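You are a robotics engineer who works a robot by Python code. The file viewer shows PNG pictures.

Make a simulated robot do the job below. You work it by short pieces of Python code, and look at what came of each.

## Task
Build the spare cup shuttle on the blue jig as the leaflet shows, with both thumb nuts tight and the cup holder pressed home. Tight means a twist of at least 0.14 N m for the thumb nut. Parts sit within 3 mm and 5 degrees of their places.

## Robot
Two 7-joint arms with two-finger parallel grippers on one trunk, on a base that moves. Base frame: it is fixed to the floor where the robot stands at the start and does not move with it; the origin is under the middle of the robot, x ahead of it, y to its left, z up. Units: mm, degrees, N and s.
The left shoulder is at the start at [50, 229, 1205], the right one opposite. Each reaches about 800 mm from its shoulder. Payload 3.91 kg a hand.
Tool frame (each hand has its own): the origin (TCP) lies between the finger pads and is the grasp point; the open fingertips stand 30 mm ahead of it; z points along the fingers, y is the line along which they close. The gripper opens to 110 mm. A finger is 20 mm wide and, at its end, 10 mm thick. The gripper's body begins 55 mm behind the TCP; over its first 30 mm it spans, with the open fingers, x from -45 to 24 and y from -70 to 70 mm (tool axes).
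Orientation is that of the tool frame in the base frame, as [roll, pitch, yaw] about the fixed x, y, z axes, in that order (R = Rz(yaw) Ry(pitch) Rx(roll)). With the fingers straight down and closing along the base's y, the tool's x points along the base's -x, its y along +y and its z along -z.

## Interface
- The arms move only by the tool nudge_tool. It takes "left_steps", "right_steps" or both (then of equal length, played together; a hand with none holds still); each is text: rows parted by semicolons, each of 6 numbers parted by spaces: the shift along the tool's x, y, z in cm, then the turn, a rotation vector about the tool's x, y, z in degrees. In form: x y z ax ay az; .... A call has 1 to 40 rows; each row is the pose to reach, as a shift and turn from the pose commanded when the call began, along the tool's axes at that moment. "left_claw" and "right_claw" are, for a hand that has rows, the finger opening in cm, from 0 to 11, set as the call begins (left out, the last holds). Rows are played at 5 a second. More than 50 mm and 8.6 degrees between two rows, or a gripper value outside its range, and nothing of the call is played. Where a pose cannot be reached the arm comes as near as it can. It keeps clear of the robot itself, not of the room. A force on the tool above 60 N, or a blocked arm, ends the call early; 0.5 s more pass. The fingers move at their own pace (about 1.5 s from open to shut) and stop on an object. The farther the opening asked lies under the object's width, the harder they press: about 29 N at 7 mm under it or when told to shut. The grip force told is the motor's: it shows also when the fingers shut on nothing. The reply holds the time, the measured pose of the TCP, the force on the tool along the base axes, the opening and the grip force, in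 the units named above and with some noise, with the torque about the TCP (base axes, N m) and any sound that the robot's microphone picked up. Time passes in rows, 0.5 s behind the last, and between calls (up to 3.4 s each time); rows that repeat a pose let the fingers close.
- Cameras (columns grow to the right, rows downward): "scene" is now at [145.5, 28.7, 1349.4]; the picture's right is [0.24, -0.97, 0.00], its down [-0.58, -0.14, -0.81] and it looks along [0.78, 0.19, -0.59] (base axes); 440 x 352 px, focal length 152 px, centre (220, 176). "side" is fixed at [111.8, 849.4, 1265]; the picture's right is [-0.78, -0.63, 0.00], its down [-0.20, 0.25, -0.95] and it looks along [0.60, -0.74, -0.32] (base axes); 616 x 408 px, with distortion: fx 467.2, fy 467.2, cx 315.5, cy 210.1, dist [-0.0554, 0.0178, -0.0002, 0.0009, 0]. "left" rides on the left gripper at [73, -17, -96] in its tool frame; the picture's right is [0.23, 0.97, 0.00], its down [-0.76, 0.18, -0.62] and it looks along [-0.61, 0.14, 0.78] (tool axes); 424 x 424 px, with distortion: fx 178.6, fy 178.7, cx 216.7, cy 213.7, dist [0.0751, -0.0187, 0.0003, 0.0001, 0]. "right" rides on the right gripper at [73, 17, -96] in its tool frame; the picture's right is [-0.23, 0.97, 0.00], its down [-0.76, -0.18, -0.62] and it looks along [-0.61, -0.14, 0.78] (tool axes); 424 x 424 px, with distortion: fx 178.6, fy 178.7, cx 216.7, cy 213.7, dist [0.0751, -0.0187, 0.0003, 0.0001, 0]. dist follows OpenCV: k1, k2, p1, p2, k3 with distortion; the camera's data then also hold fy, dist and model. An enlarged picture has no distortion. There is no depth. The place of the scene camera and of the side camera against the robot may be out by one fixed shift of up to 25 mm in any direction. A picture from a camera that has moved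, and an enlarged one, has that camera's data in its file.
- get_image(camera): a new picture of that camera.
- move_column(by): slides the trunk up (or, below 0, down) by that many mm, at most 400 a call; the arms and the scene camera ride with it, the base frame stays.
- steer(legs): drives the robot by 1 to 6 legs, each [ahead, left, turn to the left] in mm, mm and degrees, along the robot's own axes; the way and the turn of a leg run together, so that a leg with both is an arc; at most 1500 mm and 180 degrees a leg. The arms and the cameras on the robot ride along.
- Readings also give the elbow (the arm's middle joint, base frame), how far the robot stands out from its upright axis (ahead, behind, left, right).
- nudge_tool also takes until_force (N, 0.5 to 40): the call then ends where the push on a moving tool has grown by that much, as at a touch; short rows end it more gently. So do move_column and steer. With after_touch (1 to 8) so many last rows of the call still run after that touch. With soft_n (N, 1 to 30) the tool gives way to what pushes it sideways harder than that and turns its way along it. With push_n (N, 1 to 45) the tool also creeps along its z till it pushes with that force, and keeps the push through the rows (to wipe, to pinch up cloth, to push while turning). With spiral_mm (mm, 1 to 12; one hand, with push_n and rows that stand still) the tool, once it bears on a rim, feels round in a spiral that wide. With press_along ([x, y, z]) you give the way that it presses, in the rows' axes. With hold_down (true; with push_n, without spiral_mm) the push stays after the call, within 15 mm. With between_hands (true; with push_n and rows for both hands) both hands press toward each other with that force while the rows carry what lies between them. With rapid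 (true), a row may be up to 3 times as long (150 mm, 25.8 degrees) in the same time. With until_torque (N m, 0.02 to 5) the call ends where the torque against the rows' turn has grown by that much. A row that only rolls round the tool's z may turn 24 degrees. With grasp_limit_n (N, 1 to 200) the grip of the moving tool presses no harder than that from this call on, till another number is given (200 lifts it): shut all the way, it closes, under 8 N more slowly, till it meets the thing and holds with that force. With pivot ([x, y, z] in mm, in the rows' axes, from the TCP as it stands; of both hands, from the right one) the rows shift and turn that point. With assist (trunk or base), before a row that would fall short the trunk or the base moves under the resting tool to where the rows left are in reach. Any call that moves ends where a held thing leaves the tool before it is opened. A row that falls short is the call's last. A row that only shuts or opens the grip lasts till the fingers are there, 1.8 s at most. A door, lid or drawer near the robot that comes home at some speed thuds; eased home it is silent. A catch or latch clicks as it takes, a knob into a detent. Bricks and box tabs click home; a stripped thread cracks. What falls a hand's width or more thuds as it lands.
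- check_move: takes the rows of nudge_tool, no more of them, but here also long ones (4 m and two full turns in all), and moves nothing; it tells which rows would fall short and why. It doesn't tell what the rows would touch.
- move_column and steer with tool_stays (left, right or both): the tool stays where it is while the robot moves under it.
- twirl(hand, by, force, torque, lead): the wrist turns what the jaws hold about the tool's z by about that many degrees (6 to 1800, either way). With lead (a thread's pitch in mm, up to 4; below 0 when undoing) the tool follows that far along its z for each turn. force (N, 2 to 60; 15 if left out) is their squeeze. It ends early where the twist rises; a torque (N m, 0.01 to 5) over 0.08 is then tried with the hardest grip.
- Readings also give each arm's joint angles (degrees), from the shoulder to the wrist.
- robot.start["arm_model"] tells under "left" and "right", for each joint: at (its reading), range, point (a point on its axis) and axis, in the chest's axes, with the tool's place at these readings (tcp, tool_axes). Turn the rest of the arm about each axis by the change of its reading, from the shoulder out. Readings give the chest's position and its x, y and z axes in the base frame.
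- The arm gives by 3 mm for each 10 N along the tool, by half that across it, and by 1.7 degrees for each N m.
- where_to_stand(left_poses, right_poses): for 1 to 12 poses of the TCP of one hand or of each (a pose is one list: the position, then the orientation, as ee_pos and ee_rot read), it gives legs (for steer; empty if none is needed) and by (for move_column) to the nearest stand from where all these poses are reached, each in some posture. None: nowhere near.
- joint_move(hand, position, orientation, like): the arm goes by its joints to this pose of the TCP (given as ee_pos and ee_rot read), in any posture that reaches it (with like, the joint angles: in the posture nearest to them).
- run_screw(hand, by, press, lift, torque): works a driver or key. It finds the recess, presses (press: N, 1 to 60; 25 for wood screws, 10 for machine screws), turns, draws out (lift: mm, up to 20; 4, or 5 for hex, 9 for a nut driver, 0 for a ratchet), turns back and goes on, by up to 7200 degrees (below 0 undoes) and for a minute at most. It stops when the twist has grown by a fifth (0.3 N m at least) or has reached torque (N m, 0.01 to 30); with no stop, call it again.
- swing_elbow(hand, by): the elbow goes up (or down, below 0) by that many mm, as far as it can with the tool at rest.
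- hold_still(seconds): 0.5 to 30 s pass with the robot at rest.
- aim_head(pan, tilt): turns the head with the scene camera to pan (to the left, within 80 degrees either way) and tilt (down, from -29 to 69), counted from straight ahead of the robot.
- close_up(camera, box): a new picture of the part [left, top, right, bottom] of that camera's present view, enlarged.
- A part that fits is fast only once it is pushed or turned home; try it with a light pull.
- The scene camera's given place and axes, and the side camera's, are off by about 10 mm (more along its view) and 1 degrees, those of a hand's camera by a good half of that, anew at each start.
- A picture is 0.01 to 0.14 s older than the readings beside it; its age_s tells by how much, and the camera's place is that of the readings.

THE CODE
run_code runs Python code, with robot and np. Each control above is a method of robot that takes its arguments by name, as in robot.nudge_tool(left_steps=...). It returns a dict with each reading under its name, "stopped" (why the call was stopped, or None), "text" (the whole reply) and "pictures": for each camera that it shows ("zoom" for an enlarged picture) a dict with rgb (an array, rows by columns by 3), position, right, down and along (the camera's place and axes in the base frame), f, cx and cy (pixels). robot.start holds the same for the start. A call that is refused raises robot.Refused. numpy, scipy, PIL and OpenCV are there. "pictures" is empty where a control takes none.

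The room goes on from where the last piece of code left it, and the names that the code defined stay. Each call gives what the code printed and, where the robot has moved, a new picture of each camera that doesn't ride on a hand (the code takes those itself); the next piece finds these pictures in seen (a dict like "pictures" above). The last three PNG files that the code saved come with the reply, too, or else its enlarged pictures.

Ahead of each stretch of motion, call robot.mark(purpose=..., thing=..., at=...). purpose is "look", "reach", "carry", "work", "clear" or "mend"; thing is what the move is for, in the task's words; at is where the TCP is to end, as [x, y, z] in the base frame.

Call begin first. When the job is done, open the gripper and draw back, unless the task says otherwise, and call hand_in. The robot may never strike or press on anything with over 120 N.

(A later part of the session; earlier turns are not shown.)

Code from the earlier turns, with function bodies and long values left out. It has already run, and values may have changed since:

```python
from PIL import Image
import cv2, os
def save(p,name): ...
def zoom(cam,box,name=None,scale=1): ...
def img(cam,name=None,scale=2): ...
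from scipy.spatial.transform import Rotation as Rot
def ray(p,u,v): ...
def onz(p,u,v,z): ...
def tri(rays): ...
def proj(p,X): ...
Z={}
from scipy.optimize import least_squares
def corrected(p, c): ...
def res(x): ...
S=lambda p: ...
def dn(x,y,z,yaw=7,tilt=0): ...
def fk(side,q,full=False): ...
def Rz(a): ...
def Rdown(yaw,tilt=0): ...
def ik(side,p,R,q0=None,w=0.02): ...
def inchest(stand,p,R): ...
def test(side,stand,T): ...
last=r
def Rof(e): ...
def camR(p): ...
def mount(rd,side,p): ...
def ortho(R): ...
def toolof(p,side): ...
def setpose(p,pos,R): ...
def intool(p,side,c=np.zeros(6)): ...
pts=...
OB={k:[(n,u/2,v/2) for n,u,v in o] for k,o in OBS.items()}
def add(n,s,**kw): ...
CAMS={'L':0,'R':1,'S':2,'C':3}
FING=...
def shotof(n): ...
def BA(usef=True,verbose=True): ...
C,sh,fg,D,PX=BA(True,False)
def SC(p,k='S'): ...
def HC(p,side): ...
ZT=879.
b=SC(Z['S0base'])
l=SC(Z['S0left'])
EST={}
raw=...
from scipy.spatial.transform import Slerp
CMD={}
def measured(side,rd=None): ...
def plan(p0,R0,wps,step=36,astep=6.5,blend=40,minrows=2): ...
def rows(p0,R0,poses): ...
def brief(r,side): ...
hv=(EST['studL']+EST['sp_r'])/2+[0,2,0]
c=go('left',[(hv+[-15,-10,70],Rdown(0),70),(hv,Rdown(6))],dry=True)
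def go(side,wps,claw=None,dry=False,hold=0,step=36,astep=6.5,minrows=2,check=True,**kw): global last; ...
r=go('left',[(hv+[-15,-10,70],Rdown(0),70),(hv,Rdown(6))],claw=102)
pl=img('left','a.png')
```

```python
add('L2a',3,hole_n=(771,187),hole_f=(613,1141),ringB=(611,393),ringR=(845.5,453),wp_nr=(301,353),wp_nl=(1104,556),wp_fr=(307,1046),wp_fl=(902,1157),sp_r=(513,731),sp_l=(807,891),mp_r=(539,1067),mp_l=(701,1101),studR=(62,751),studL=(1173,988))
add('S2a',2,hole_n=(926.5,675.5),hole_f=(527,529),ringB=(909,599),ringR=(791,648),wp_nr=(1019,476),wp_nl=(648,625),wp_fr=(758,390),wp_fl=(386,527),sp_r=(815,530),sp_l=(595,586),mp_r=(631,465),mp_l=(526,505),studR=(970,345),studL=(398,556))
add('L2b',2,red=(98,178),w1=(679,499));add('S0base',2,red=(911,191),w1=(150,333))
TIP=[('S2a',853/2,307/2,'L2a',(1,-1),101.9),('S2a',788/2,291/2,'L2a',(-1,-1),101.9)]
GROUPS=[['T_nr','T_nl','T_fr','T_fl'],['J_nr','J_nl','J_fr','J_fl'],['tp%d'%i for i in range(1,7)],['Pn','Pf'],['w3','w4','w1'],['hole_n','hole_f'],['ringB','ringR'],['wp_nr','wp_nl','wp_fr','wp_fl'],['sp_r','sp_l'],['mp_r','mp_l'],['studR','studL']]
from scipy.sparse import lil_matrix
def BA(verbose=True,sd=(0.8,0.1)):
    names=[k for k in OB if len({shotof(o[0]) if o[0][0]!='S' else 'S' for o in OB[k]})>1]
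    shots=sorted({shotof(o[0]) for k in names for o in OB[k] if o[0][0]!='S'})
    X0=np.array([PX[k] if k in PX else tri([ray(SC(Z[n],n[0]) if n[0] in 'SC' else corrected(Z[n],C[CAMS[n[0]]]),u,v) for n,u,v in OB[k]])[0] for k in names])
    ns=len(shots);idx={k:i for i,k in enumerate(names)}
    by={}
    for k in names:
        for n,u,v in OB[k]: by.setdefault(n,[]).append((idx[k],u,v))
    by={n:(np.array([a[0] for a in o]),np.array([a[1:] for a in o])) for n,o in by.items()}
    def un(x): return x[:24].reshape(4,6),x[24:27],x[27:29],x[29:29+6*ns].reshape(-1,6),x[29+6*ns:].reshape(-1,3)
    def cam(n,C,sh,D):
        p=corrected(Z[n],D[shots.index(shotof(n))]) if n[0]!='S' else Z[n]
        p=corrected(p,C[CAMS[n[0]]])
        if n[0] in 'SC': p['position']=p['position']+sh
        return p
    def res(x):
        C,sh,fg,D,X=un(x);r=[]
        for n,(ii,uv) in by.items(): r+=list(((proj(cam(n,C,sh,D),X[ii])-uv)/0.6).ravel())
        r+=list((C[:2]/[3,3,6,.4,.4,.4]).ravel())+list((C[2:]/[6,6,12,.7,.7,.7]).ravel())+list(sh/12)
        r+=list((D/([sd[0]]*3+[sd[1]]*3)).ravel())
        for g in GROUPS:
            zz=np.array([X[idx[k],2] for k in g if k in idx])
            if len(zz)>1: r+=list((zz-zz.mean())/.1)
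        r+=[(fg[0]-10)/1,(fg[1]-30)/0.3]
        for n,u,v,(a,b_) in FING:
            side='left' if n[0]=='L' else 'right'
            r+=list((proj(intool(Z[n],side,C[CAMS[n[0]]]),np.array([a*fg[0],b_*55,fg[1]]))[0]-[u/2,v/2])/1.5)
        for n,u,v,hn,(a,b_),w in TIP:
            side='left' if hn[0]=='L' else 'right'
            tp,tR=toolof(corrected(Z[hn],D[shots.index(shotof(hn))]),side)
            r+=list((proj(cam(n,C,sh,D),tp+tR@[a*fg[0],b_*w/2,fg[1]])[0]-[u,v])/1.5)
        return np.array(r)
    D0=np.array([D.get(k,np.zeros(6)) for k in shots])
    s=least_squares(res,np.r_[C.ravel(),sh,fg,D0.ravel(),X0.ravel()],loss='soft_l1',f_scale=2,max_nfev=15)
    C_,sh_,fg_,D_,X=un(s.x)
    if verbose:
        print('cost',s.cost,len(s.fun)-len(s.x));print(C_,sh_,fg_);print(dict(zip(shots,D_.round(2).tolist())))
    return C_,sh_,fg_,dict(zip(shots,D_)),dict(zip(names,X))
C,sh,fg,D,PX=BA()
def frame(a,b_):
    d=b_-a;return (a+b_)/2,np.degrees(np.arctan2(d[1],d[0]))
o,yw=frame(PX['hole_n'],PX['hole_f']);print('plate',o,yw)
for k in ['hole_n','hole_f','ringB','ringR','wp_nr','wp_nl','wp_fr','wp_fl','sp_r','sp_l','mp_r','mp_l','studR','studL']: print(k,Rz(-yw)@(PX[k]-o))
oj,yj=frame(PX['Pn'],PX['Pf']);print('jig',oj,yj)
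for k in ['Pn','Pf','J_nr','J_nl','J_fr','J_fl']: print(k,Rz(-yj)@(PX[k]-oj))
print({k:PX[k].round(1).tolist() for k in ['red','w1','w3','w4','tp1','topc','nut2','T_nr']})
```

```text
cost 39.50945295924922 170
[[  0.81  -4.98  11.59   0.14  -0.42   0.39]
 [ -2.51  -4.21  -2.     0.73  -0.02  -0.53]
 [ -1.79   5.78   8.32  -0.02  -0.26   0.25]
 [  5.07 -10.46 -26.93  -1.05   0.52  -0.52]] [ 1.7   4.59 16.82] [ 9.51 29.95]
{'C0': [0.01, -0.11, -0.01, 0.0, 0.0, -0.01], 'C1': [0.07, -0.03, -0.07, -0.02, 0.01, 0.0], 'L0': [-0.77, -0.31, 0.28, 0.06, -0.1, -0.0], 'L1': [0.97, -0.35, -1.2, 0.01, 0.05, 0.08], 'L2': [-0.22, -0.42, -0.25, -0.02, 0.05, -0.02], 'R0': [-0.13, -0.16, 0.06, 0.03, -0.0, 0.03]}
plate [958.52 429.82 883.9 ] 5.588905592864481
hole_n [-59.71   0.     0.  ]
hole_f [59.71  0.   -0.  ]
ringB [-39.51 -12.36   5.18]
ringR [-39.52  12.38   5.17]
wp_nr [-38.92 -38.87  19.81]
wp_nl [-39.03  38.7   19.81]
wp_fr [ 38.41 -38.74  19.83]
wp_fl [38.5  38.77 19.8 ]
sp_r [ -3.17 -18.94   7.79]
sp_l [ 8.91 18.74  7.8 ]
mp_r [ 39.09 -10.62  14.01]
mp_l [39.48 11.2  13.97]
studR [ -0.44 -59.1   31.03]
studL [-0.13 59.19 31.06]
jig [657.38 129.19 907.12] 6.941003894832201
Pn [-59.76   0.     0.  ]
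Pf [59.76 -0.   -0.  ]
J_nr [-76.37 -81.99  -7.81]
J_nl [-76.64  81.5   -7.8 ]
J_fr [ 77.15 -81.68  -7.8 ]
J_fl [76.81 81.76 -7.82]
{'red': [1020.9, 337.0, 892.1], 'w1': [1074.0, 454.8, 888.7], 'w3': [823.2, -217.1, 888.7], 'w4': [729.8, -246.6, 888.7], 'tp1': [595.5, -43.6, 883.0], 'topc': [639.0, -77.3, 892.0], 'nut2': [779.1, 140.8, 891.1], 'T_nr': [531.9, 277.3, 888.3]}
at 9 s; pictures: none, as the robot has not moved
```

```python
from scipy.ndimage import map_coordinates, gaussian_filter
def circ(c,r,n=48,a0=0,a1=360,R=None):
    a=np.radians(np.linspace(a0,a1,n,endpoint=(a1-a0)<360));R=np.eye(3) if R is None else R
    P=np.stack([np.cos(a),np.sin(a),0*a],1)@R.T;T=np.stack([-np.sin(a),np.cos(a),0*a],1)@R.T
    return np.array(c)+r*P,T
def seg(a,b_,n=12,m=.1):
    a=np.array(a,float);b_=np.array(b_,float);s=np.linspace(m,1-m,n)[:,None]
    return a+s*(b_-a),np.tile((b_-a)/np.linalg.norm(b_-a),(n,1))
def camang(p,c,R=None):
    d=np.array(p['position'])-c
    if R is not None: d=R.T@d
    return np.degrees(np.arctan2(d[1],d[0]))
def sil(p,c,r,z0,z1,n=8,R=None):
    R_=np.eye(3) if R is None else R
    d=R_.T@(np.array(p['position'])-c);a=np.arctan2(d[1],d[0]);h=np.arccos(min(1,r/np.hypot(d[0],d[1])));out=[]
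    for s in (-1,1):
        e=np.array(c)+R_@[r*np.cos(a+s*h),r*np.sin(a+s*h),0];out.append(seg(e+R_[:,2]*z0,e+R_[:,2]*z1,n))
    return out
def cat(cs): return np.vstack([c[0] for c in cs]),np.vstack([c[1] for c in cs])
def _im(p):
    if '_g' not in p or p.get('_gid')!=id(p['rgb']):
        a=np.asarray(p['rgb']).astype(float);p['_g']=[gaussian_filter(np.sqrt(a[...,i]+4)*16,0.8) for i in range(3)];p['_gid']=id(p['rgb'])
    return p['_g']
def edgefit(ps,model,x0,ws=(8,5,3,2),prior=None,thr=1.5,fs=0.6):
    if isinstance(ps,dict): ps=[ps]
    x=np.array(x0,float);x0=x.copy()
    for w in ws:
        M=[]
        for p in ps:
            P,T=cat(model(x,p));uv=proj(p,P);t=proj(p,P+.05*T)-uv;t/=np.linalg.norm(t,axis=1)[:,None]+1e-12;n=np.stack([-t[:,1],t[:,0]],1)
            s=np.arange(-w-1,w+1.01,.25);G=0;H,W=p['rgb'].shape[:2]
            for ch in _im(p):
                pr=0
                for k in (-1,0,1):
                    q=uv[:,None]+s[None,:,None]*n[:,None]+k*t[:,None];pr=pr+map_coordinates(ch,[q[...,1]-.5,q[...,0]-.5],order=1,mode='nearest')/3
                G=G+((pr[:,4:]-pr[:,:-4]))**2
            G=np.sqrt(G/3);s2=s[2:-2]
            pk=np.zeros_like(G,bool);pk[:,1:-1]=(G[:,1:-1]>=G[:,2:])&(G[:,1:-1]>G[:,:-2])
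            sc=G*pk*np.exp(-.5*(s2/(w*.8))**2);j=sc.argmax(1);ii=np.arange(len(j))
            ok=(sc[ii,j]>thr)&(uv[:,0]>2)&(uv[:,0]<W-2)&(uv[:,1]>2)&(uv[:,1]<H-2)
            jj=np.clip(j,2,len(s2)-3);a_,b_,c_=G[ii,jj-2],G[ii,jj],G[ii,jj+2];off=np.clip(.5*(a_-c_)/(a_-2*b_+c_-1e-9),-1,1)*.5
            M.append((uv+(s2[jj]+off)[:,None]*n,n,ok))
        def f(x):
            r=[(((proj(p,cat(model(x,p))[0])-m)*n).sum(1))[ok] for p,(m,n,ok) in zip(ps,M)]
            if prior is not None: r.append(np.clip((x-x0)/np.array(prior),-50,50)*0.3)
            return np.concatenate(r)
        s_=least_squares(f,x,loss='cauchy',f_scale=max(fs,w/5),x_scale=1.0,diff_step=None);x=s_.x
    r=f(x);nin=int((abs(r)<1).sum());tot=sum(len(m[2]) for m in M)
    return x,dict(inl=nin,tot=tot,rms=float(np.sqrt(np.mean(r[abs(r)<1]**2))))
def draw(p,curves=(),name='a.png',s=2,pts=(),crop=None):
    im=np.array(Image.fromarray(np.asarray(p['rgb']).astype(np.uint8)).resize((p['rgb'].shape[1]*s,p['rgb'].shape[0]*s),Image.LANCZOS))
    if len(curves):
        for u,v in proj(p,cat(curves)[0])*s:
            if abs(u)<5000 and abs(v)<5000: cv2.circle(im,(int((u-.5)*16),int((v-.5)*16)),16,(0,255,0),-1,cv2.LINE_AA,4)
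    for X in pts:
        u,v=proj(p,X)[0]*s;cv2.drawMarker(im,(int(u),int(v)),(255,0,255),cv2.MARKER_CROSS,12,1)
    if crop: im=im[crop[1]:crop[3],crop[0]:crop[2]]
    if name: Image.fromarray(im).save(name)
    return im
def HCs(n,side=None):
    side=side or ('left' if n[0]=='L' else 'right');return HC(corrected(Z[n],D.get(shotof(n),np.zeros(6))),side)
p=HCs('L2a');cs=[]
for k,r0,dz in [('hole_n',3.5,0),('hole_f',4.2,0),('ringB',9.5,-.4),('ringR',9.5,-.4),('ringB',6.2,-1.5),('ringR',6.2,-1.5)]:
    z=PX[k][2]+dz;m=lambda x,p:[circ([x[0],x[1],z],x[2])]
    x,i=edgefit(p,m,[*PX[k][:2],r0],ws=(4,3,2));print(k,x,x[:2]-PX[k][:2],i);cs+=m(x,p)
m=lambda x,p:[circ([x[0],x[1],o[2]],x[2],120)];x,i=edgefit(p,m,[*o[:2],68],ws=(10,6,3,2));print('rim',x,i);cs+=m(x,p)
draw(p,cs,'a.png',2)
q=SC(Z['S2a']);cs=[]
for k,r0,h in [('studL',7,13),('studR',7,13),('wp_nl',3,17),('wp_nr',3,17),('sp_r',2.5,6),('mp_r',2.5,11)]:
    d=PX[k]-q['position'];e=np.array([-d[1],d[0],0]);e/=np.linalg.norm(e);c0=np.r_[PX[k][:2],o[2]]
    m=lambda x,p:sil(p,c0+e*x[0],x[1],1,h);x,i=edgefit(q,m,[0,r0],ws=(5,3,2));print(k,x,i);cs+=m(x,q)
q2=SC(Z['S0jig'])
for k,r0,h in [('Pn',2.6,7),('Pf',3.5,7)]:
    d=PX[k]-q['position'];e=np.array([-d[1],d[0],0]);e/=np.linalg.norm(e);c0=np.r_[PX[k][:2],897.5]
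    m=lambda x,p:sil(p,c0+e*x[0],x[1],1,h);x,i=edgefit(q2,m,[0,r0],ws=(3,2));print(k,x,i)
```

```text
hole_n [899.26 424.08   3.35] [0.17 0.07] {'inl': 48, 'tot': 48, 'rms': 0.09735866624839416}
hole_f [1018.14  435.78    4.2 ] [0.19 0.14] {'inl': 46, 'tot': 48, 'rms': 0.17173470560008663}
ringB [920.79 413.61   9.12] [ 0.39 -0.07] {'inl': 40, 'tot': 48, 'rms': 0.43636977023199625}
ringR [918.43 438.21   9.29] [ 0.45 -0.09] {'inl': 43, 'tot': 48, 'rms': 0.42339100628064574}
ringB [920.52 414.     6.28] [0.12 0.32] {'inl': 41, 'tot': 48, 'rms': 0.34953485927665695}
ringR [918.13 438.21   6.35] [ 0.14 -0.09] {'inl': 43, 'tot': 48, 'rms': 0.38724493480842226}
rim [958.7  429.9   68.64] {'inl': 94, 'tot': 120, 'rms': 0.24154798737614325}
studL [0.13 7.  ] {'inl': 15, 'tot': 16, 'rms': 0.13728303020094798}
studR [0.05 6.87] {'inl': 15, 'tot': 16, 'rms': 0.1484525417901708}
wp_nl [0.14 3.01] {'inl': 16, 'tot': 16, 'rms': 0.1411321624274546}
wp_nr [-0.06  2.98] {'inl': 16, 'tot': 16, 'rms': 0.1447508343566604}
sp_r [0.05 2.44] {'inl': 13, 'tot': 16, 'rms': 0.18063060430944813}
mp_r [0.09 2.43] {'inl': 16, 'tot': 16, 'rms': 0.08317755617460357}
Pn [-0.06  2.92] {'inl': 16, 'tot': 16, 'rms': 0.12552179605579292}
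Pf [0.05 3.89] {'inl': 16, 'tot': 16, 'rms': 0.07603450382514197}
at 9 s; pictures: a.png
```

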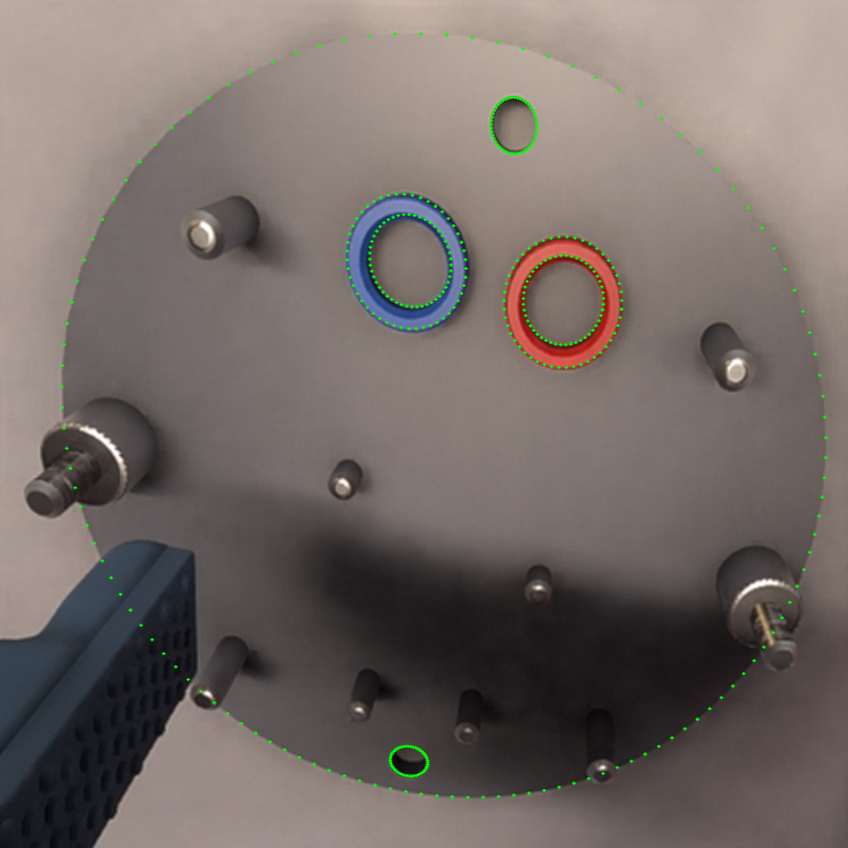

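```python
LOC={k:Rz(-yw)@(PX[k]-o) for k in ['hole_n','hole_f','ringB','ringR','wp_nr','wp_nl','wp_fr','wp_fl','sp_r','sp_l','mp_r','mp_l','studR','studL']}
a_,b_=PX['sp_r'][:2],PX['studL'][:2];u_=(b_-a_)/np.linalg.norm(b_-a_)
g=np.r_[((a_-2.5*u_)+(b_+7*u_))/2,o[2]+31.3];gy=np.degrees(np.arctan2(u_[1],u_[0]))-90
print(g,gy,np.linalg.norm(b_-a_)+9.5)
CMD['left']=toolof(corrected(Z['L2a'],D['L2']),'left');print(CMD['left'][0])
r=go('left',[(g+[0,0,25],Rdown(gy),10),(g,Rdown(gy))],step=18)
Z['L3a']=zoom('left',[70,40,320,290],'a.png',2)
Z['S3a']=zoom('side',[62,215,172,288],'b.png',2)
print(toolof(Z['L3a'],'left')[0])
```

```text
[954.79 451.94 915.2 ] 3.3592339267324434 87.68210952578953
[958.41 450.52 963.66]
t 9.9 stopped None | ee_pos=[955.0, 452.7, 916.4] ee_rot=[179.7, 0.2, -176.7] ft_force=[0.4, -0.5, -0.3] wrist_torque=[0.0, 0.01, -0.01] width=101.8 gripper_force=0.0 joint angles=[62.3, 117.0, -102.9, 75.3, 114.4, -58.1, 31.3] chest position=[226.0, 389.3, 1204.9]
    left joints allow a turn about the tool's z of: [200.0, -160.0]
[954.55 452.66 915.97]
at 10 s; pictures: scene, side, a.png, b.png
```

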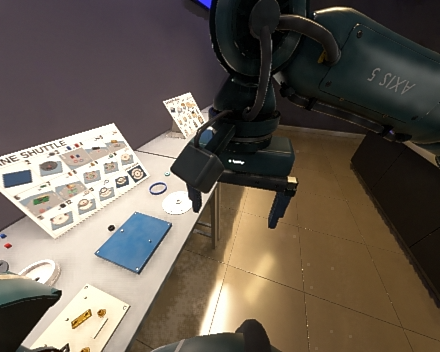

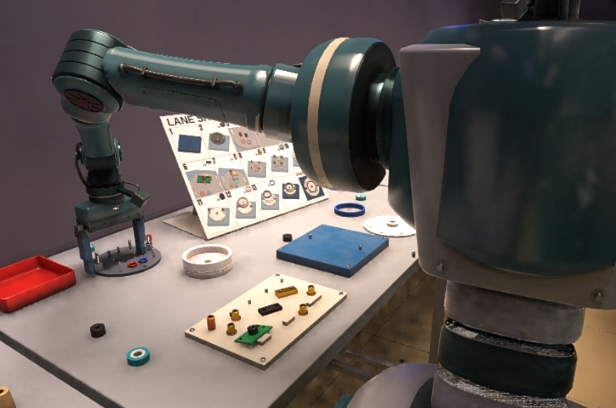

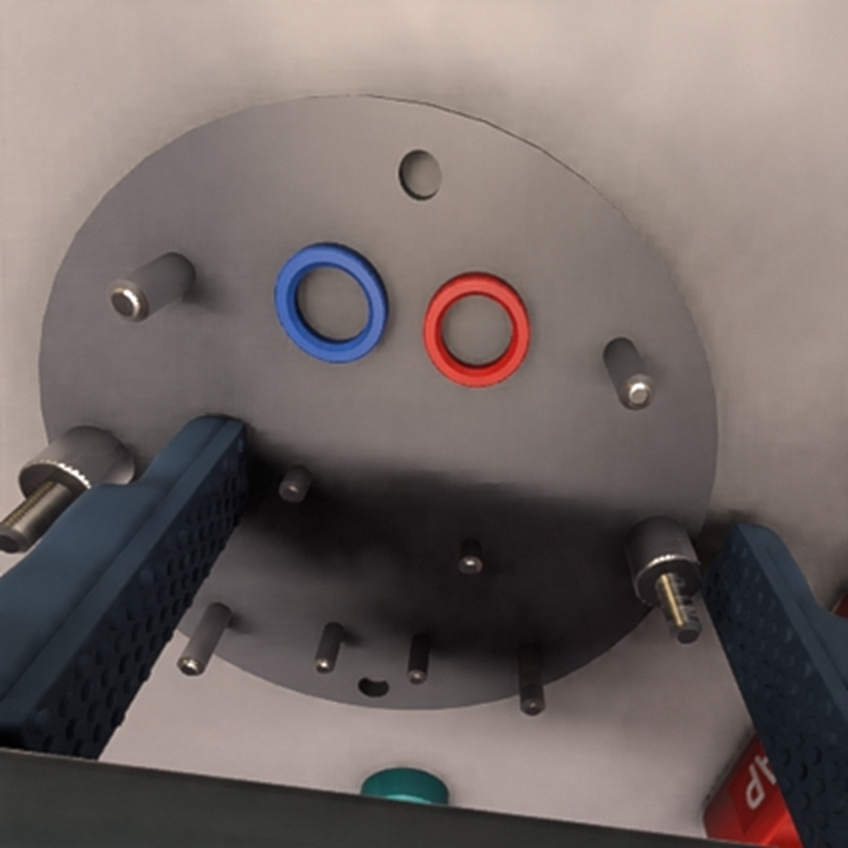

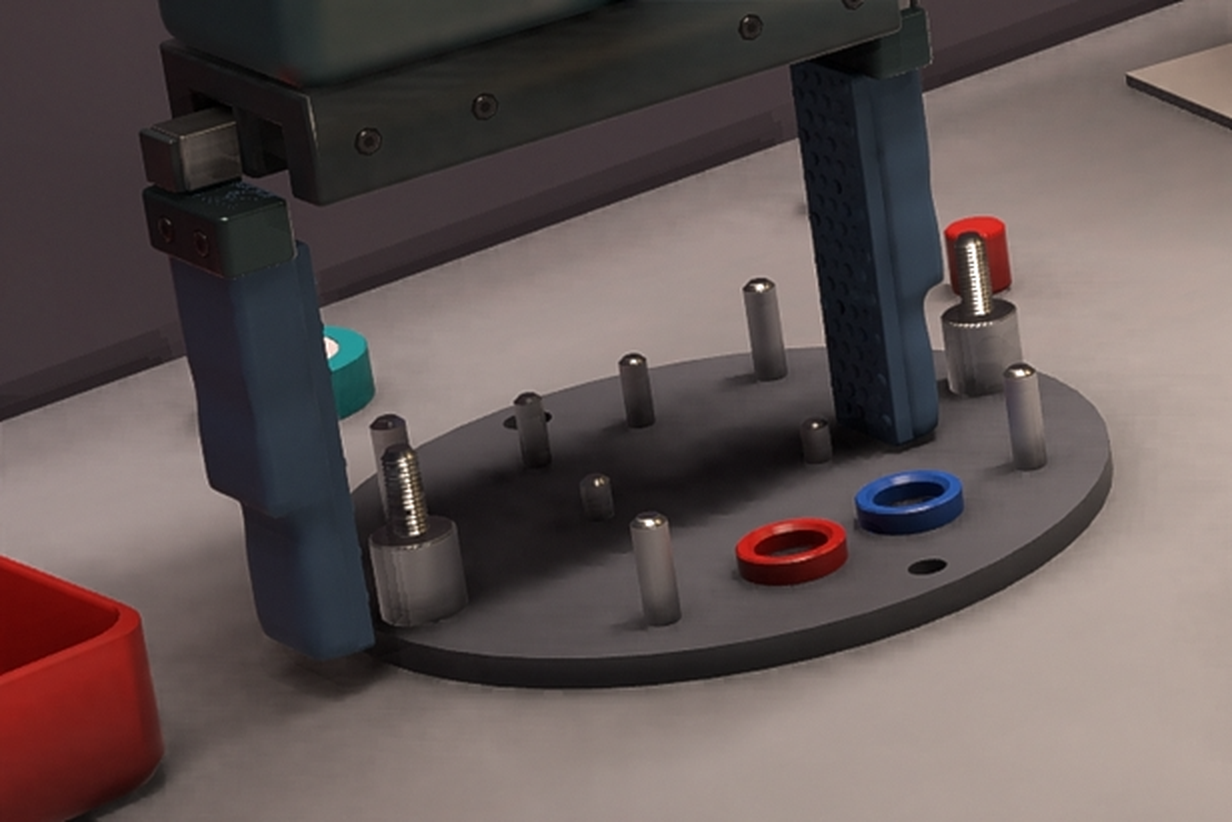

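```python
PL={'hole_n':(-59.7,0),'hole_f':(59.7,0),'ringB':(-39.4,-12.35),'ringR':(-39.4,12.35),'wp_nr':(-38.75,-38.75),'wp_nl':(-38.75,38.75),'wp_fr':(38.75,-38.75),'wp_fl':(38.75,38.75),'sp_r':(-3.0,-18.85),'sp_l':(9.0,18.85),'mp_r':(39.4,-10.9),'mp_l':(39.4,10.9),'studR':(0,-59.2),'studL':(0,59.2)}
def pose6(x): return np.array(x[:3]),Rot.from_euler('xyz',x[3:6],degrees=True).as_matrix()
def platecurves(o_,R,p,use=None,L=PL,rim=(0,360)):
    cs=[];W=lambda k,z=0:o_+R@[L[k][0],L[k][1],z]
    for k in (use or L):
        if k=='hole_n': cs.append(circ(W(k),3.35,32,R=R))
        elif k=='hole_f': cs.append(circ(W(k),4.25,24,R=R))
        elif k[:4]=='ring':
            a=camang(p,W(k),R);cs.append(circ(W(k,4.7),9.25,20,a+100,a+260,R));cs.append(circ(W(k,0),6.3,12,a+110,a+250,R))
            cs.append(circ(W(k,0.),9.25,12,a-60,a+60,R))
        else:
            r_,h={'wp':(3,18),'sp':(2.45,6.3),'mp':(2.45,12.5),'st':(6.95,14)}[k[:2]]
            cs+=sil(p,W(k),r_,0,h,6,R);a=camang(p,W(k),R);cs.append(circ(W(k),r_,8,a-70,a+70,R))
    if rim: cs.append(circ(o_,68.65,90,rim[0],rim[1],R=R))
    return cs
p=HC(Z['L3a'],'left')
m=lambda x,p:platecurves(*pose6(x),p)
x,i=edgefit(p,m,[*o,0,0,yw],ws=(6,4,2,2));print(x,i)
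draw(p,m(x,p),'a.png')
def in_tool(pic,side,o_,R):
    tp,tR=toolof(pic,side);return tR.T@(o_-tp),tR.T@R
print(in_tool(Z['L3a'],'left',*pose6(x))[0])
q=SC(Z['S3a']);tp,tR=toolof(Z['L3a'],'left')
print(proj(q,np.array([tp+tR@[9.5,-50.9,30],tp+tR@[-9.5,-50.9,30]]))*2)
x2,i=edgefit(HCs('L2a'),m,[*o,0,0,yw],ws=(6,4,2,2));print(x2,i)
```

```text
[959.12 431.   883.77   0.06   0.24   5.52] {'inl': 348, 'tot': 434, 'rms': 0.445381383035687}
[ -3.22 -22.07  32.09]
[[889.03 446.98]
 [828.97 423.  ]]
[958.68 429.9  884.15   0.05   0.08   5.6 ] {'inl': 342, 'tot': 434, 'rms': 0.3700647778128225}
at 10 s; pictures: a.png
```

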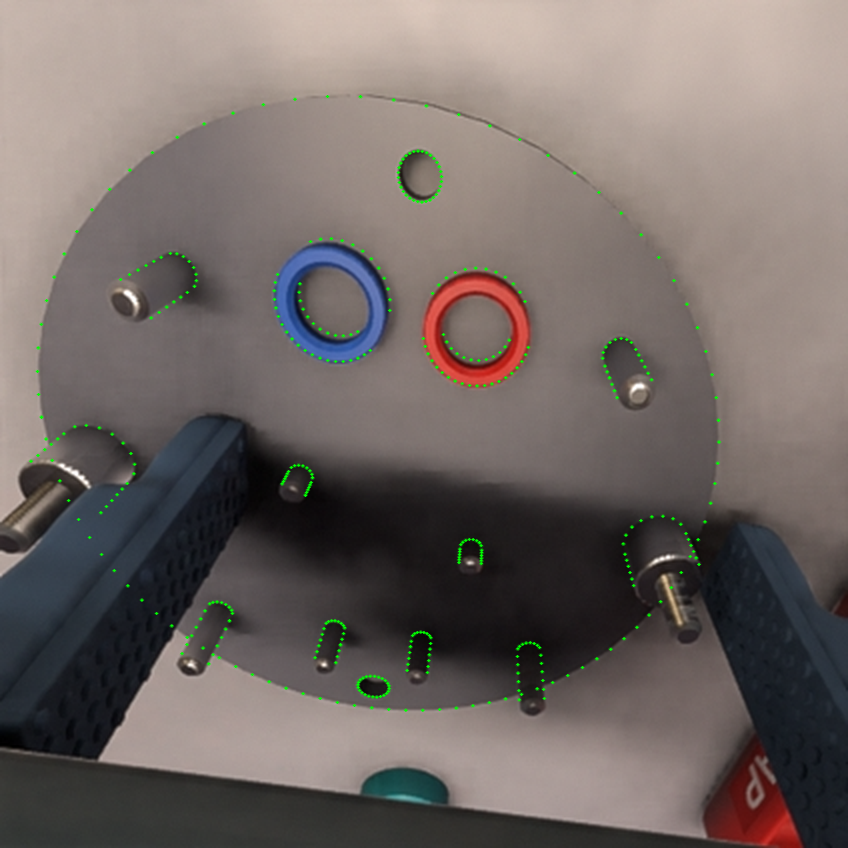

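```python
def grip(side,w=0,dz=0,dxy=(0,0),n=1,**kw):
    global last
    p0,R0=CMD[side];p1=p0+[dxy[0],dxy[1],dz]
    r=robot.nudge_tool(**{side+'_steps':rows(p0,R0,[(p1,R0)]*n),side+'_claw':w/10},**kw);last=r;brief(r,side);CMD[side]=(p1,R0);return r
r=grip('left',0,dz=-0.9,n=3)
Z['L4a']=zoom('left',[70,40,320,290])
p=HC(Z['L4a'],'left');x,i=edgefit(p,m,x,ws=(6,4,2,2));print(x,i,in_tool(Z['L4a'],'left',*pose6(x))[0])
draw(p,m(x,p),'a.png')
```

```text
t 11.1 stopped None | ee_pos=[955.0, 452.7, 915.9] ee_rot=[179.8, 0.1, -176.6] ft_force=[-0.3, -0.3, -0.3] wrist_torque=[-0.02, 0.01, 0.0] width=87.4 gripper_force=29.0 joint angles=[62.4, 117.0, -103.1, 75.2, 114.6, -58.0, 31.2] chest position=[226.0, 389.3, 1204.9]
    left joints allow a turn about the tool's z of: [200.0, -160.0]
[959.02 430.72 884.05   0.12   0.34   5.58] {'inl': 335, 'tot': 434, 'rms': 0.4719785144209281} [ -3.08 -22.23  31.33]
at 11 s; pictures: scene, side, a.png
```

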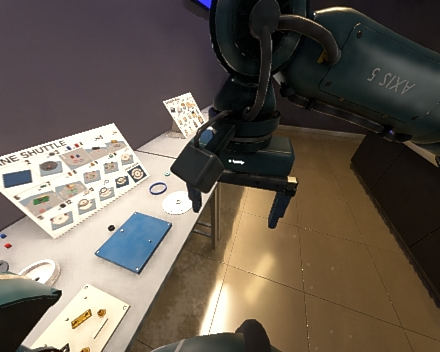

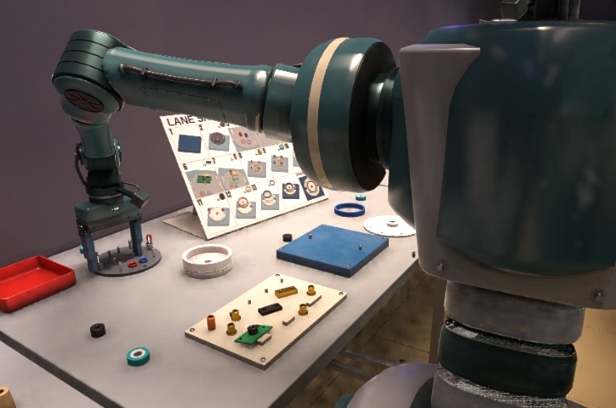

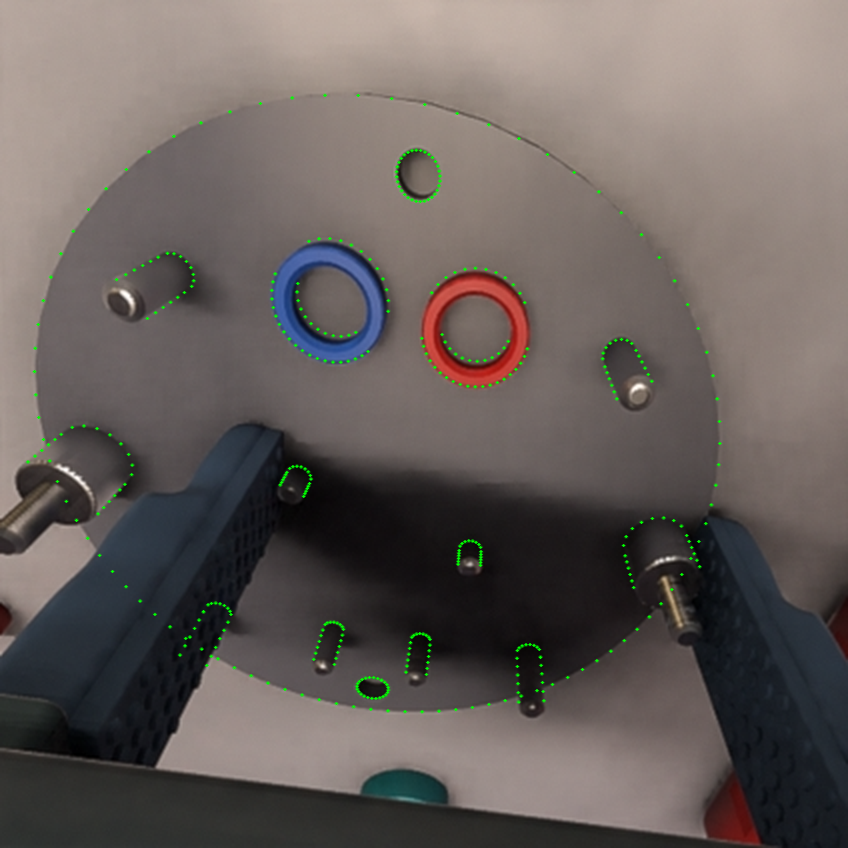

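```python
ob,Rb=in_tool(Z['L4a'],'left',*pose6(x))
def target_tool(ob,Rb,oW,RW):
    R=RW@Rb.T;return oW-R@ob,R
tj,Rj=target_tool(ob,Rb,np.r_[oj[:2],907.1+5+9],Rz(yj));print(tj)
robot.mark(purpose='carry',thing='base plate',at=[*tj[:2].round().tolist(),934])
p0,R0=CMD['left']
r=go('left',[(p0+[0,0,45],R0)],step=18)
def fit_held(n,side,ob,Rb,model,ws=(8,5,3,2)):
    p=HC(Z[n],side);tp,tR=toolof(Z[n],side)
    x0=np.r_[tp+tR@ob,Rot.from_matrix(tR@Rb).as_euler('xyz',degrees=True)]
    x,i=edgefit(p,model,x0,ws=ws);return x,i,in_tool(Z[n],side,*pose6(x))
Z['L5a']=zoom('left',[70,40,320,290])
x,i,(ob,Rb)=fit_held('L5a','left',ob,Rb,m);print(x,i,ob)
draw(HC(Z['L5a'],'left'),m(x,HC(Z['L5a'],'left')),'a.png');
```

```text
[652.2  151.02 952.43]
t 12.6 stopped None | ee_pos=[955.6, 452.0, 961.1] ee_rot=[179.7, 0.1, -176.6] ft_force=[-0.5, -0.1, -3.1] wrist_torque=[0.06, 0.02, 0.0] width=87.4 gripper_force=29.2 joint angles=[59.7, 121.0, -94.8, 77.5, 113.3, -64.2, 32.1] chest position=[227.5, 389.9, 1204.7]
    left joints allow a turn about the tool's z of: [200.0, -160.0]
[959.32 430.21 929.47   0.19   0.23   5.61] {'inl': 347, 'tot': 434, 'rms': 0.4799925796669439} [ -3.02 -22.25  31.34]
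at 13 s; pictures: scene, side, a.png
```

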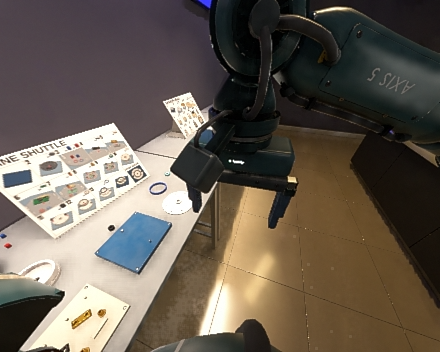

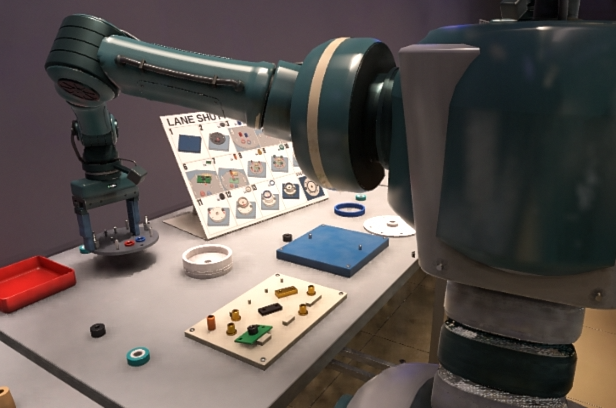

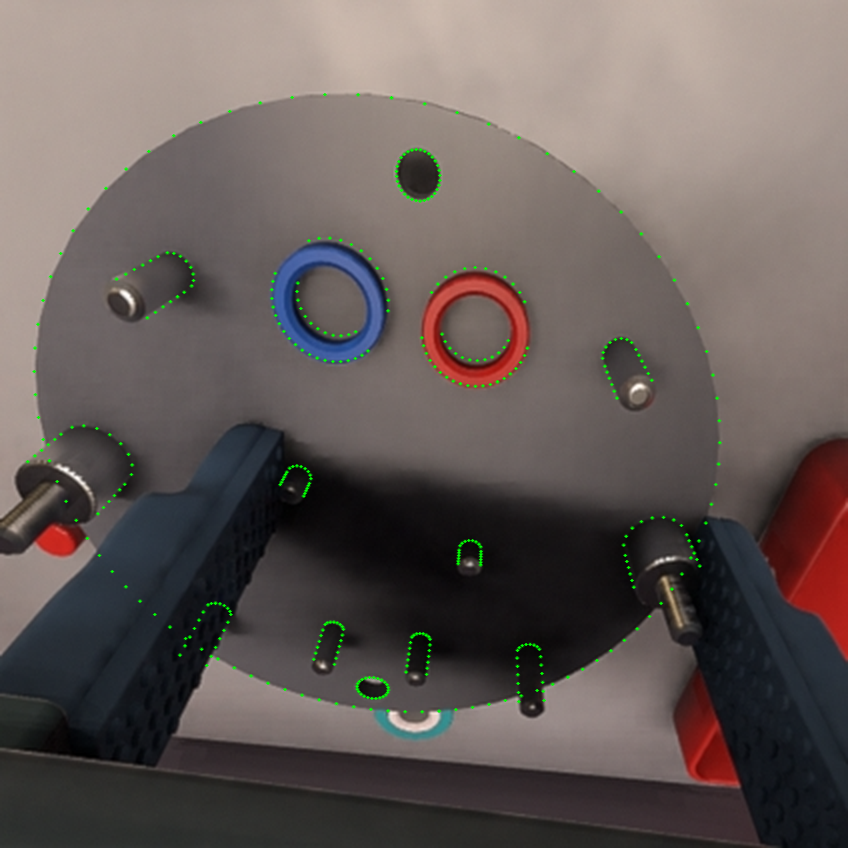

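```python
p0,R0=CMD['left']
r=go('left',[(np.array([790,330,990.]),Rj,150),(tj,Rj)],step=30)
pl=img('left','a.png');print(toolof(pl,'left')[0],tj)
Z['S6a']=zoom('side',[275,200,395,280],'b.png',2)
```

```text
t 16.3 stopped None | ee_pos=[652.7, 150.8, 952.2] ee_rot=[179.7, 0.7, -175.7] ft_force=[-0.8, -0.6, -2.4] wrist_torque=[0.05, 0.01, -0.02] width=87.4 gripper_force=28.3 joint angles=[46.7, 87.2, -59.1, 126.4, 80.5, -81.8, 122.1] chest position=[225.5, 391.2, 1205.1]
    left joints allow a turn about the tool's z of: [290.0, -50.0]
[652.15 150.6  950.19] [652.2  151.02 952.43]
at 16 s; pictures: scene, side, a.png, b.png
```

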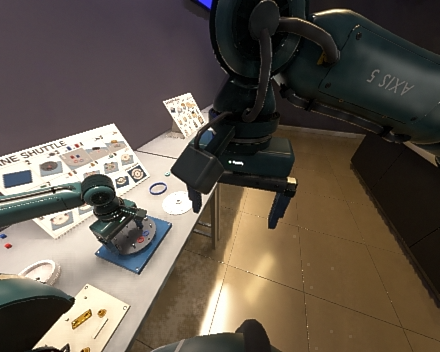

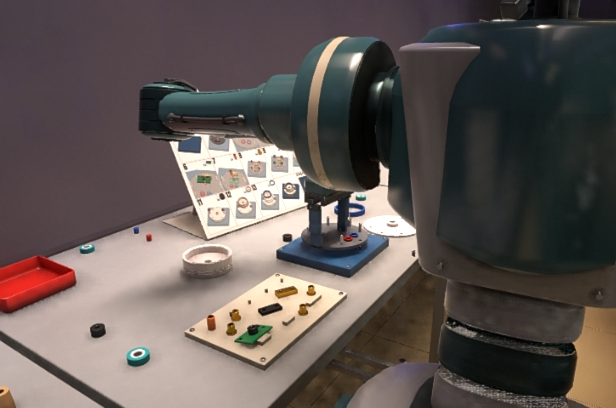

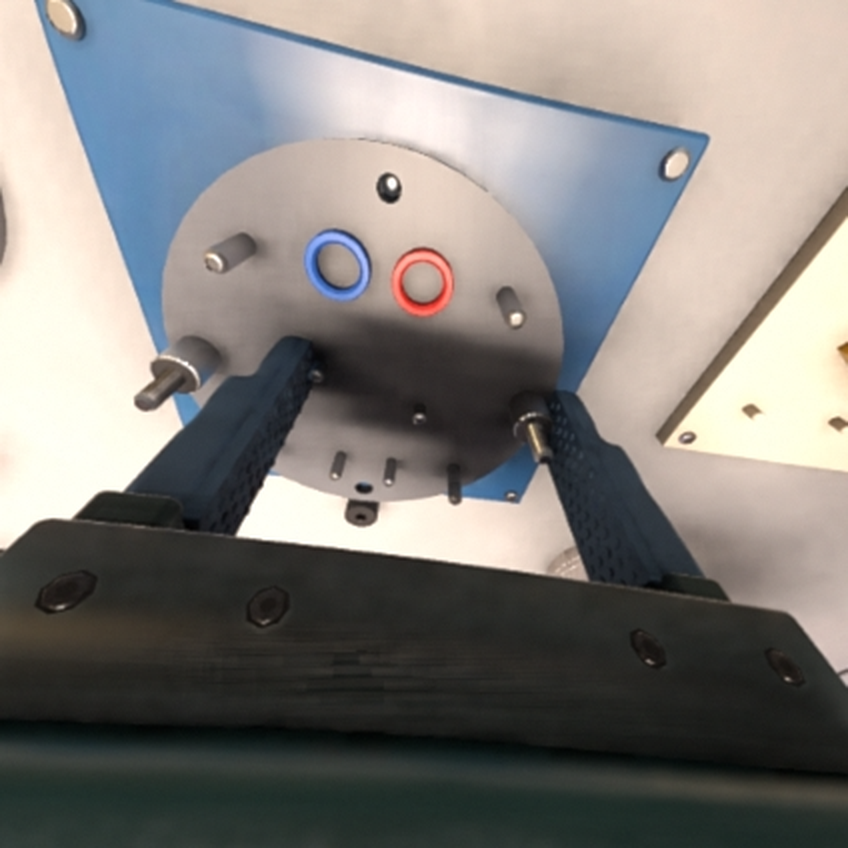

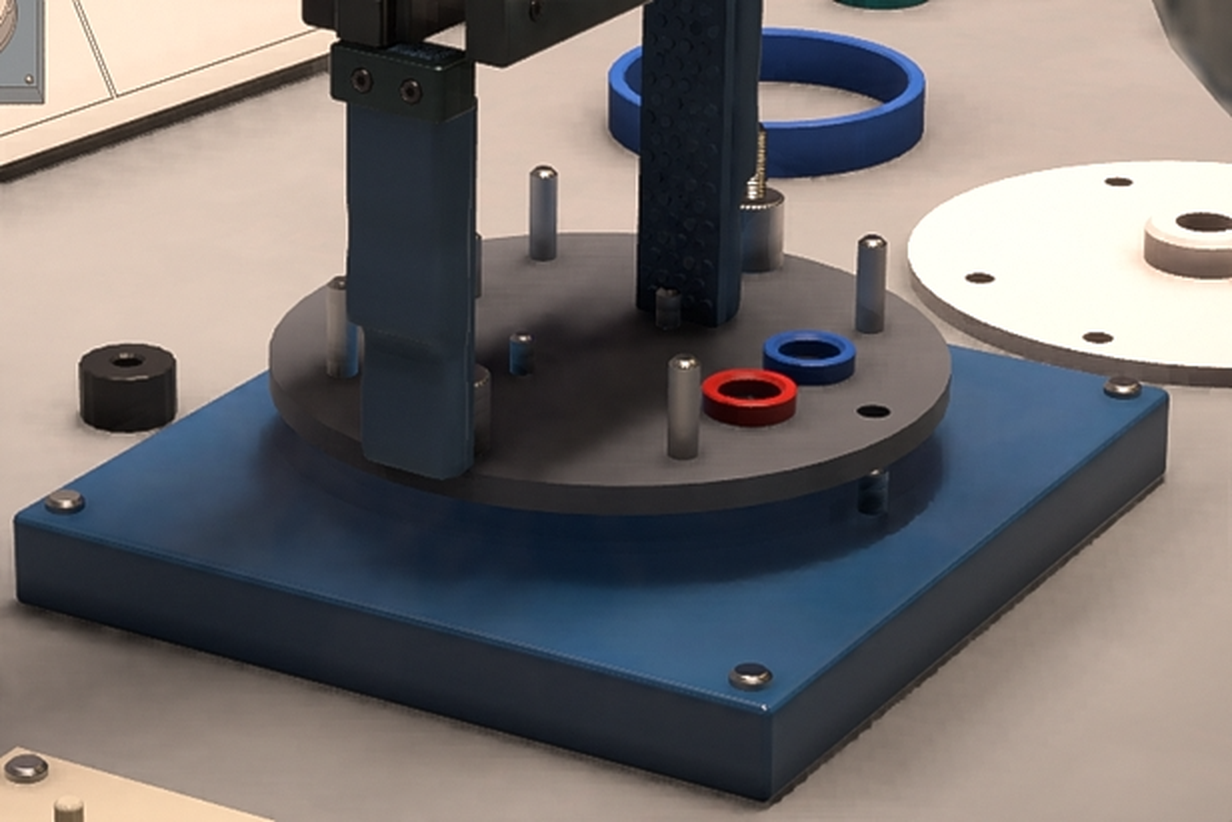

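```python
def zat(cam,X,half=35.4,p=None):
    p=p or (HC(img(cam),cam) if cam in('left','right') else SC(img(cam),'S' if cam=='side' else 'C'))
    u,v=proj(p,X)[0];H,W=p['rgb'].shape[:2];hu=half*W/H
    u=float(np.clip(u,hu,W-hu));v=float(np.clip(v,half,H-half))
    return zoom(cam,[round(u-hu,1),round(v-half,1),round(u+hu,1),round(v+half,1)])
def mosaic(ims,name,cols=2):
    h=max(i.shape[0] for i in ims);w=max(i.shape[1] for i in ims);rws=(len(ims)+cols-1)//cols
    M=np.zeros((h*rws,w*cols,3),np.uint8)
    for k,i in enumerate(ims): M[(k//cols)*h:(k//cols)*h+i.shape[0],(k%cols)*w:(k%cols)*w+i.shape[1]]=i
    Image.fromarray(M).save(name)
ims=[]
for j,k in enumerate(['J_nr','J_nl','J_fl','Pn']):
    n='L6'+'abcd'[j];Z[n]=zat('left',PX[k]);ims.append(draw(HC(Z[n],'left'),name=None,s=1,pts=[PX[k]]));print(k,proj(HC(Z[n],'left'),PX[k]),Z[n]['f'])
mosaic(ims,'a.png')
Z['L6e']=zoom('left',[70,40,320,290])
x,i,(ob,Rb)=fit_held('L6e','left',ob,Rb,m);print(x,i,ob)
q=SC(Z['S6a']);xs,i=edgefit(q,lambda x,p:platecurves(*pose6(x),p,use=['hole_n','wp_nl','wp_nr','wp_fr','sp_l'],rim=(-20,360-40)),x,ws=(8,5,3,2),prior=[1,1,1,.1,.1,.2]);print(xs,i)
```

```text
J_nr [[188.17  60.94]] 1132.9
J_nl [[213.55 210.1 ]] 1127.7
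J_fl [[213.48 213.1 ]] 1081.7
Pn [[212.89 207.23]] 1091.3
[657.21 128.78 918.69   0.14  -0.42   6.67] {'inl': 346, 'tot': 434, 'rms': 0.4340671486508258} [ -2.99 -22.27  31.44]
[656.82 130.04 919.52   0.03  -0.5    6.78] {'inl': 184, 'tot': 202, 'rms': 0.3431904302429689}
at 16 s; pictures: a.png
```

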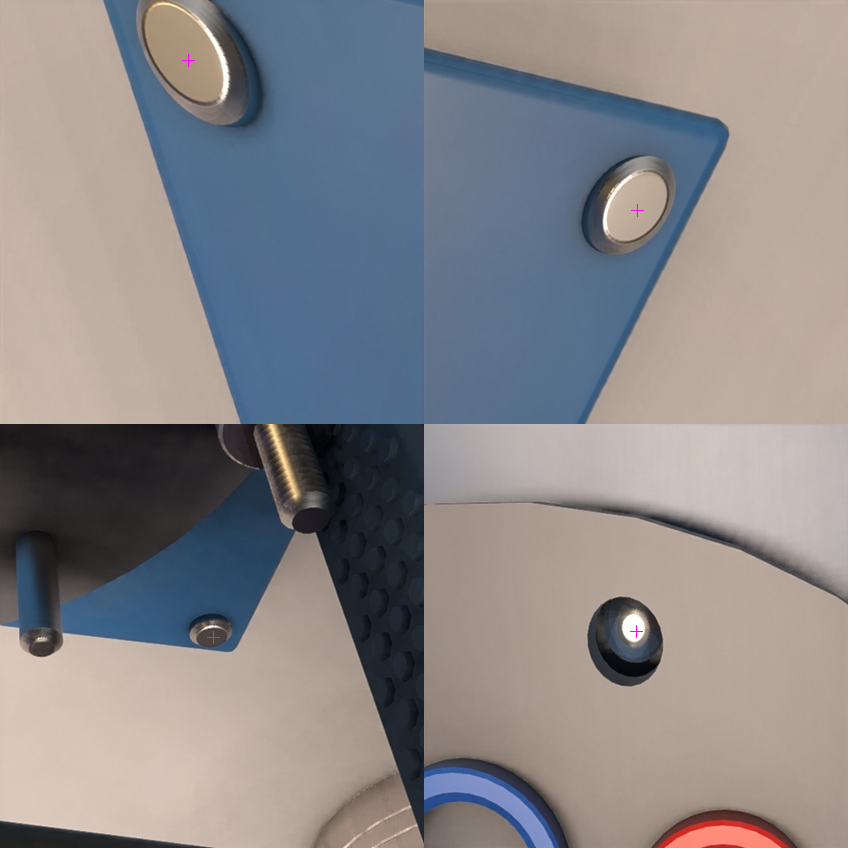

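```python
add('L6a',1,J_nr=(185,52));add('L6b',1,J_nl=(212,205.5));add('L6c',1,J_fl=(210.5,212.5));add('L6d',1,Pn=(209,203.5))
Z['L6f']=zat('left',PX['T_fr']);Z['L6g']=zat('left',PX['nut2'])
def autoc(n,k,r,X=None,ws=(10,6,3,2),store=True):
    p=HCs(n) if n[0] in 'LR' else SC(Z[n],n[0]);X=PX[k] if X is None else X
    mm=lambda x,p:[circ([x[0],x[1],X[2]],x[2])]
    x,i=edgefit(p,mm,[X[0],X[1],r],ws=ws,prior=[3,3,.1]);uv=proj(p,[x[0],x[1],X[2]])[0]
    if store: add(n,1,**{k:uv})
    print(k,x,i,uv);return draw(p,mm(x,p),None,1)
ims=[autoc('L6f','T_fr',2.9),autoc('L6g','nut2',2.8),autoc('L6b','J_nl',2.9,store=False),autoc('L6d','Pn',1.3,ws=(6,3,2),store=False)]
mosaic(ims,'a.png')
C,sh,fg,D,PX=BA()
oj,yj=frame(PX['Pn'],PX['Pf']);print('jig',oj,yj)
for k in ['Pn','Pf','J_nr','J_nl','J_fr','J_fl']: print(k,Rz(-yj)@(PX[k]-oj))
x,i=edgefit(HCs('L6e'),m,x,ws=(5,3,2,2));print(x,i)
xs,i=edgefit(SC(Z['S6a']),lambda x,p:platecurves(*pose6(x),p,use=['hole_n','wp_nl','wp_nr','wp_fr','sp_l'],rim=(-20,360-40)),x,ws=(8,5,3,2),prior=[1,1,1,.1,.1,.2]);print(xs,i)
```

```text
T_fr [664.62 293.7    2.86] {'inl': 51, 'tot': 48, 'rms': 0.278074982519118} [215.34 212.13]
nut2 [776.75 140.24   3.18] {'inl': 50, 'tot': 48, 'rms': 0.2255144613556851} [210.09 206.75]
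J_nl [571.4  200.41   2.88] {'inl': 40, 'tot': 48, 'rms': 0.4383564580790955} [210.37 207.98]
Pn [597.78 121.82   1.34] {'inl': 36, 'tot': 48, 'rms': 0.45206547480631615} [212.01 203.38]
cost 46.088928909460066 182
[[  1.29  -5.02  11.58   0.12  -0.59   0.32]
 [ -2.43  -4.15  -2.01   0.75  -0.05  -0.52]
 [ -2.64   5.67   8.23  -0.06  -0.21   0.24]
 [  4.9  -10.45 -26.68  -1.08   0.55  -0.5 ]] [ 1.58  4.33 17.32] [ 9.51 29.95]
{'C0': [0.01, -0.12, -0.03, 0.0, -0.0, -0.0], 'C1': [0.07, -0.02, -0.05, -0.02, 0.01, -0.01], 'L0': [-0.48, -0.36, 0.27, 0.07, -0.05, 0.03], 'L1': [1.28, -0.13, -0.84, 0.03, 0.07, 0.11], 'L2': [-0.35, -0.65, -0.24, 0.0, 0.05, -0.01], 'L6': [0.25, 0.11, -0.06, -0.05, -0.05, -0.13], 'R0': [-0.24, -0.14, -0.02, 0.03, -0.01, 0.04]}
jig [657.33 128.83 907.02] 6.919736401092619
Pn [-59.7    0.     0.01]
Pf [59.7   0.   -0.01]
J_nr [-76.55 -82.06  -7.76]
J_nl [-76.71  81.43  -7.77]
J_fr [ 77.   -81.64  -7.76]
J_fl [77.   81.68 -7.76]
[657.34 128.97 919.    -0.13  -0.54   6.69] {'inl': 348, 'tot': 434, 'rms': 0.43771405876114033}
[656.56 129.89 919.56   0.03  -0.46   6.74] {'inl': 185, 'tot': 202, 'rms': 0.3521877013812321}
at 16 s; pictures: a.png
```

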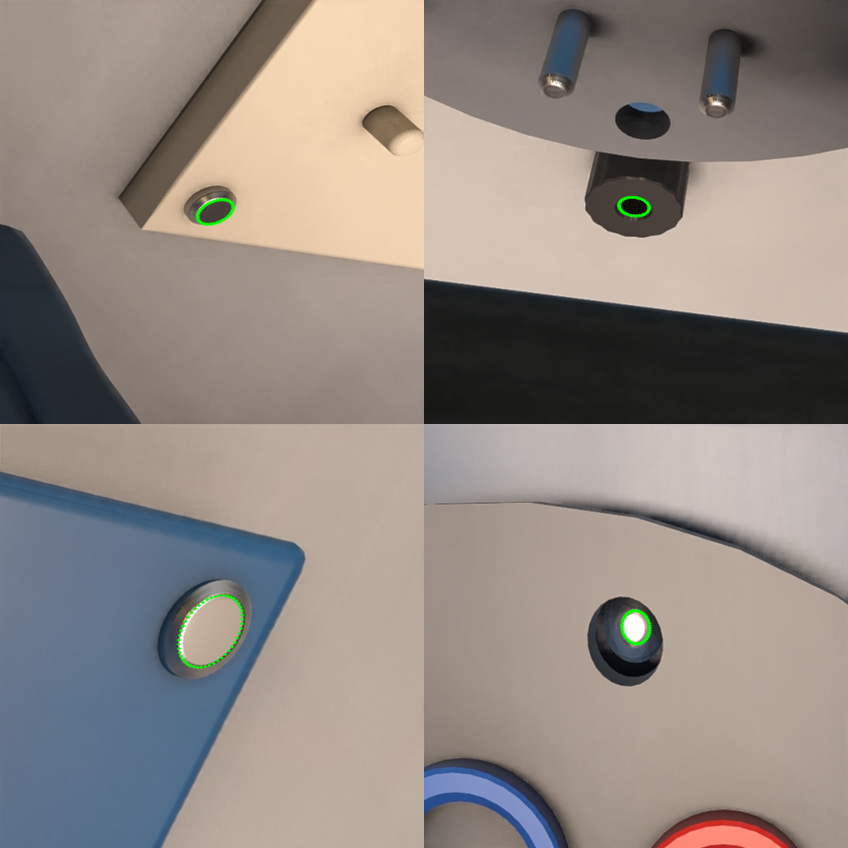

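```python
def actual(n):
    side='left' if n[0]=='L' else 'right';return toolof(corrected(Z[n],D.get(shotof(n),np.zeros(6))),side)
tp,tR=actual('L6e');oW,RW=pose6(x);ob,Rb=tR.T@(oW-tp),tR.T@RW
CMD['left']=(tp,tR)
w1_=target_tool(ob,Rb,np.r_[oj[:2],914.5],Rz(yj));w2_=target_tool(ob,Rb,np.r_[oj[:2],900.5],Rz(yj))
r=go('left',[w1_+(1,),w2_],step=2.5,until_force=4)
Z['S7a']=zoom('side',[275,200,395,280],'b.png',2)
Z['L7e']=zoom('left',[70,40,320,290],'a.png',2)
x,i,(ob2,Rb2)=fit_held('L7e','left',ob,Rb,m);print(x,i,ob2)
```

```text
t 18.8 stopped stopped in row 10 (left hand): the force on the tool changed by as much as was asked; the commanded pose now lies on the row's line, as far along as the tool got | ee_pos=[653.6, 150.5, 936.9] ee_rot=[179.7, 0.2, -175.2] ft_force=[-1.6, 0.1, -2.5] wrist_torque=[0.04, 0.03, 0.04] width=87.4 gripper_force=28.6 joint angles=[45.0, 86.8, -60.4, 125.4, 79.1, -79.2, 122.1] chest position=[225.4, 391.3, 1205.1]
    left joints allow a turn about the tool's z of: [290.0, -50.0]
    stopped in row 10 (left hand): the force on the tool changed by as much as was asked; the commanded pose now lies on the row's line, as far along as the tool got
[656.61 130.27 904.73   0.16  -0.03   7.09] {'inl': 348, 'tot': 434, 'rms': 0.41108586930158286} [ -2.89 -22.21  31.25]
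at 19 s; pictures: scene, side, b.png, a.png
```

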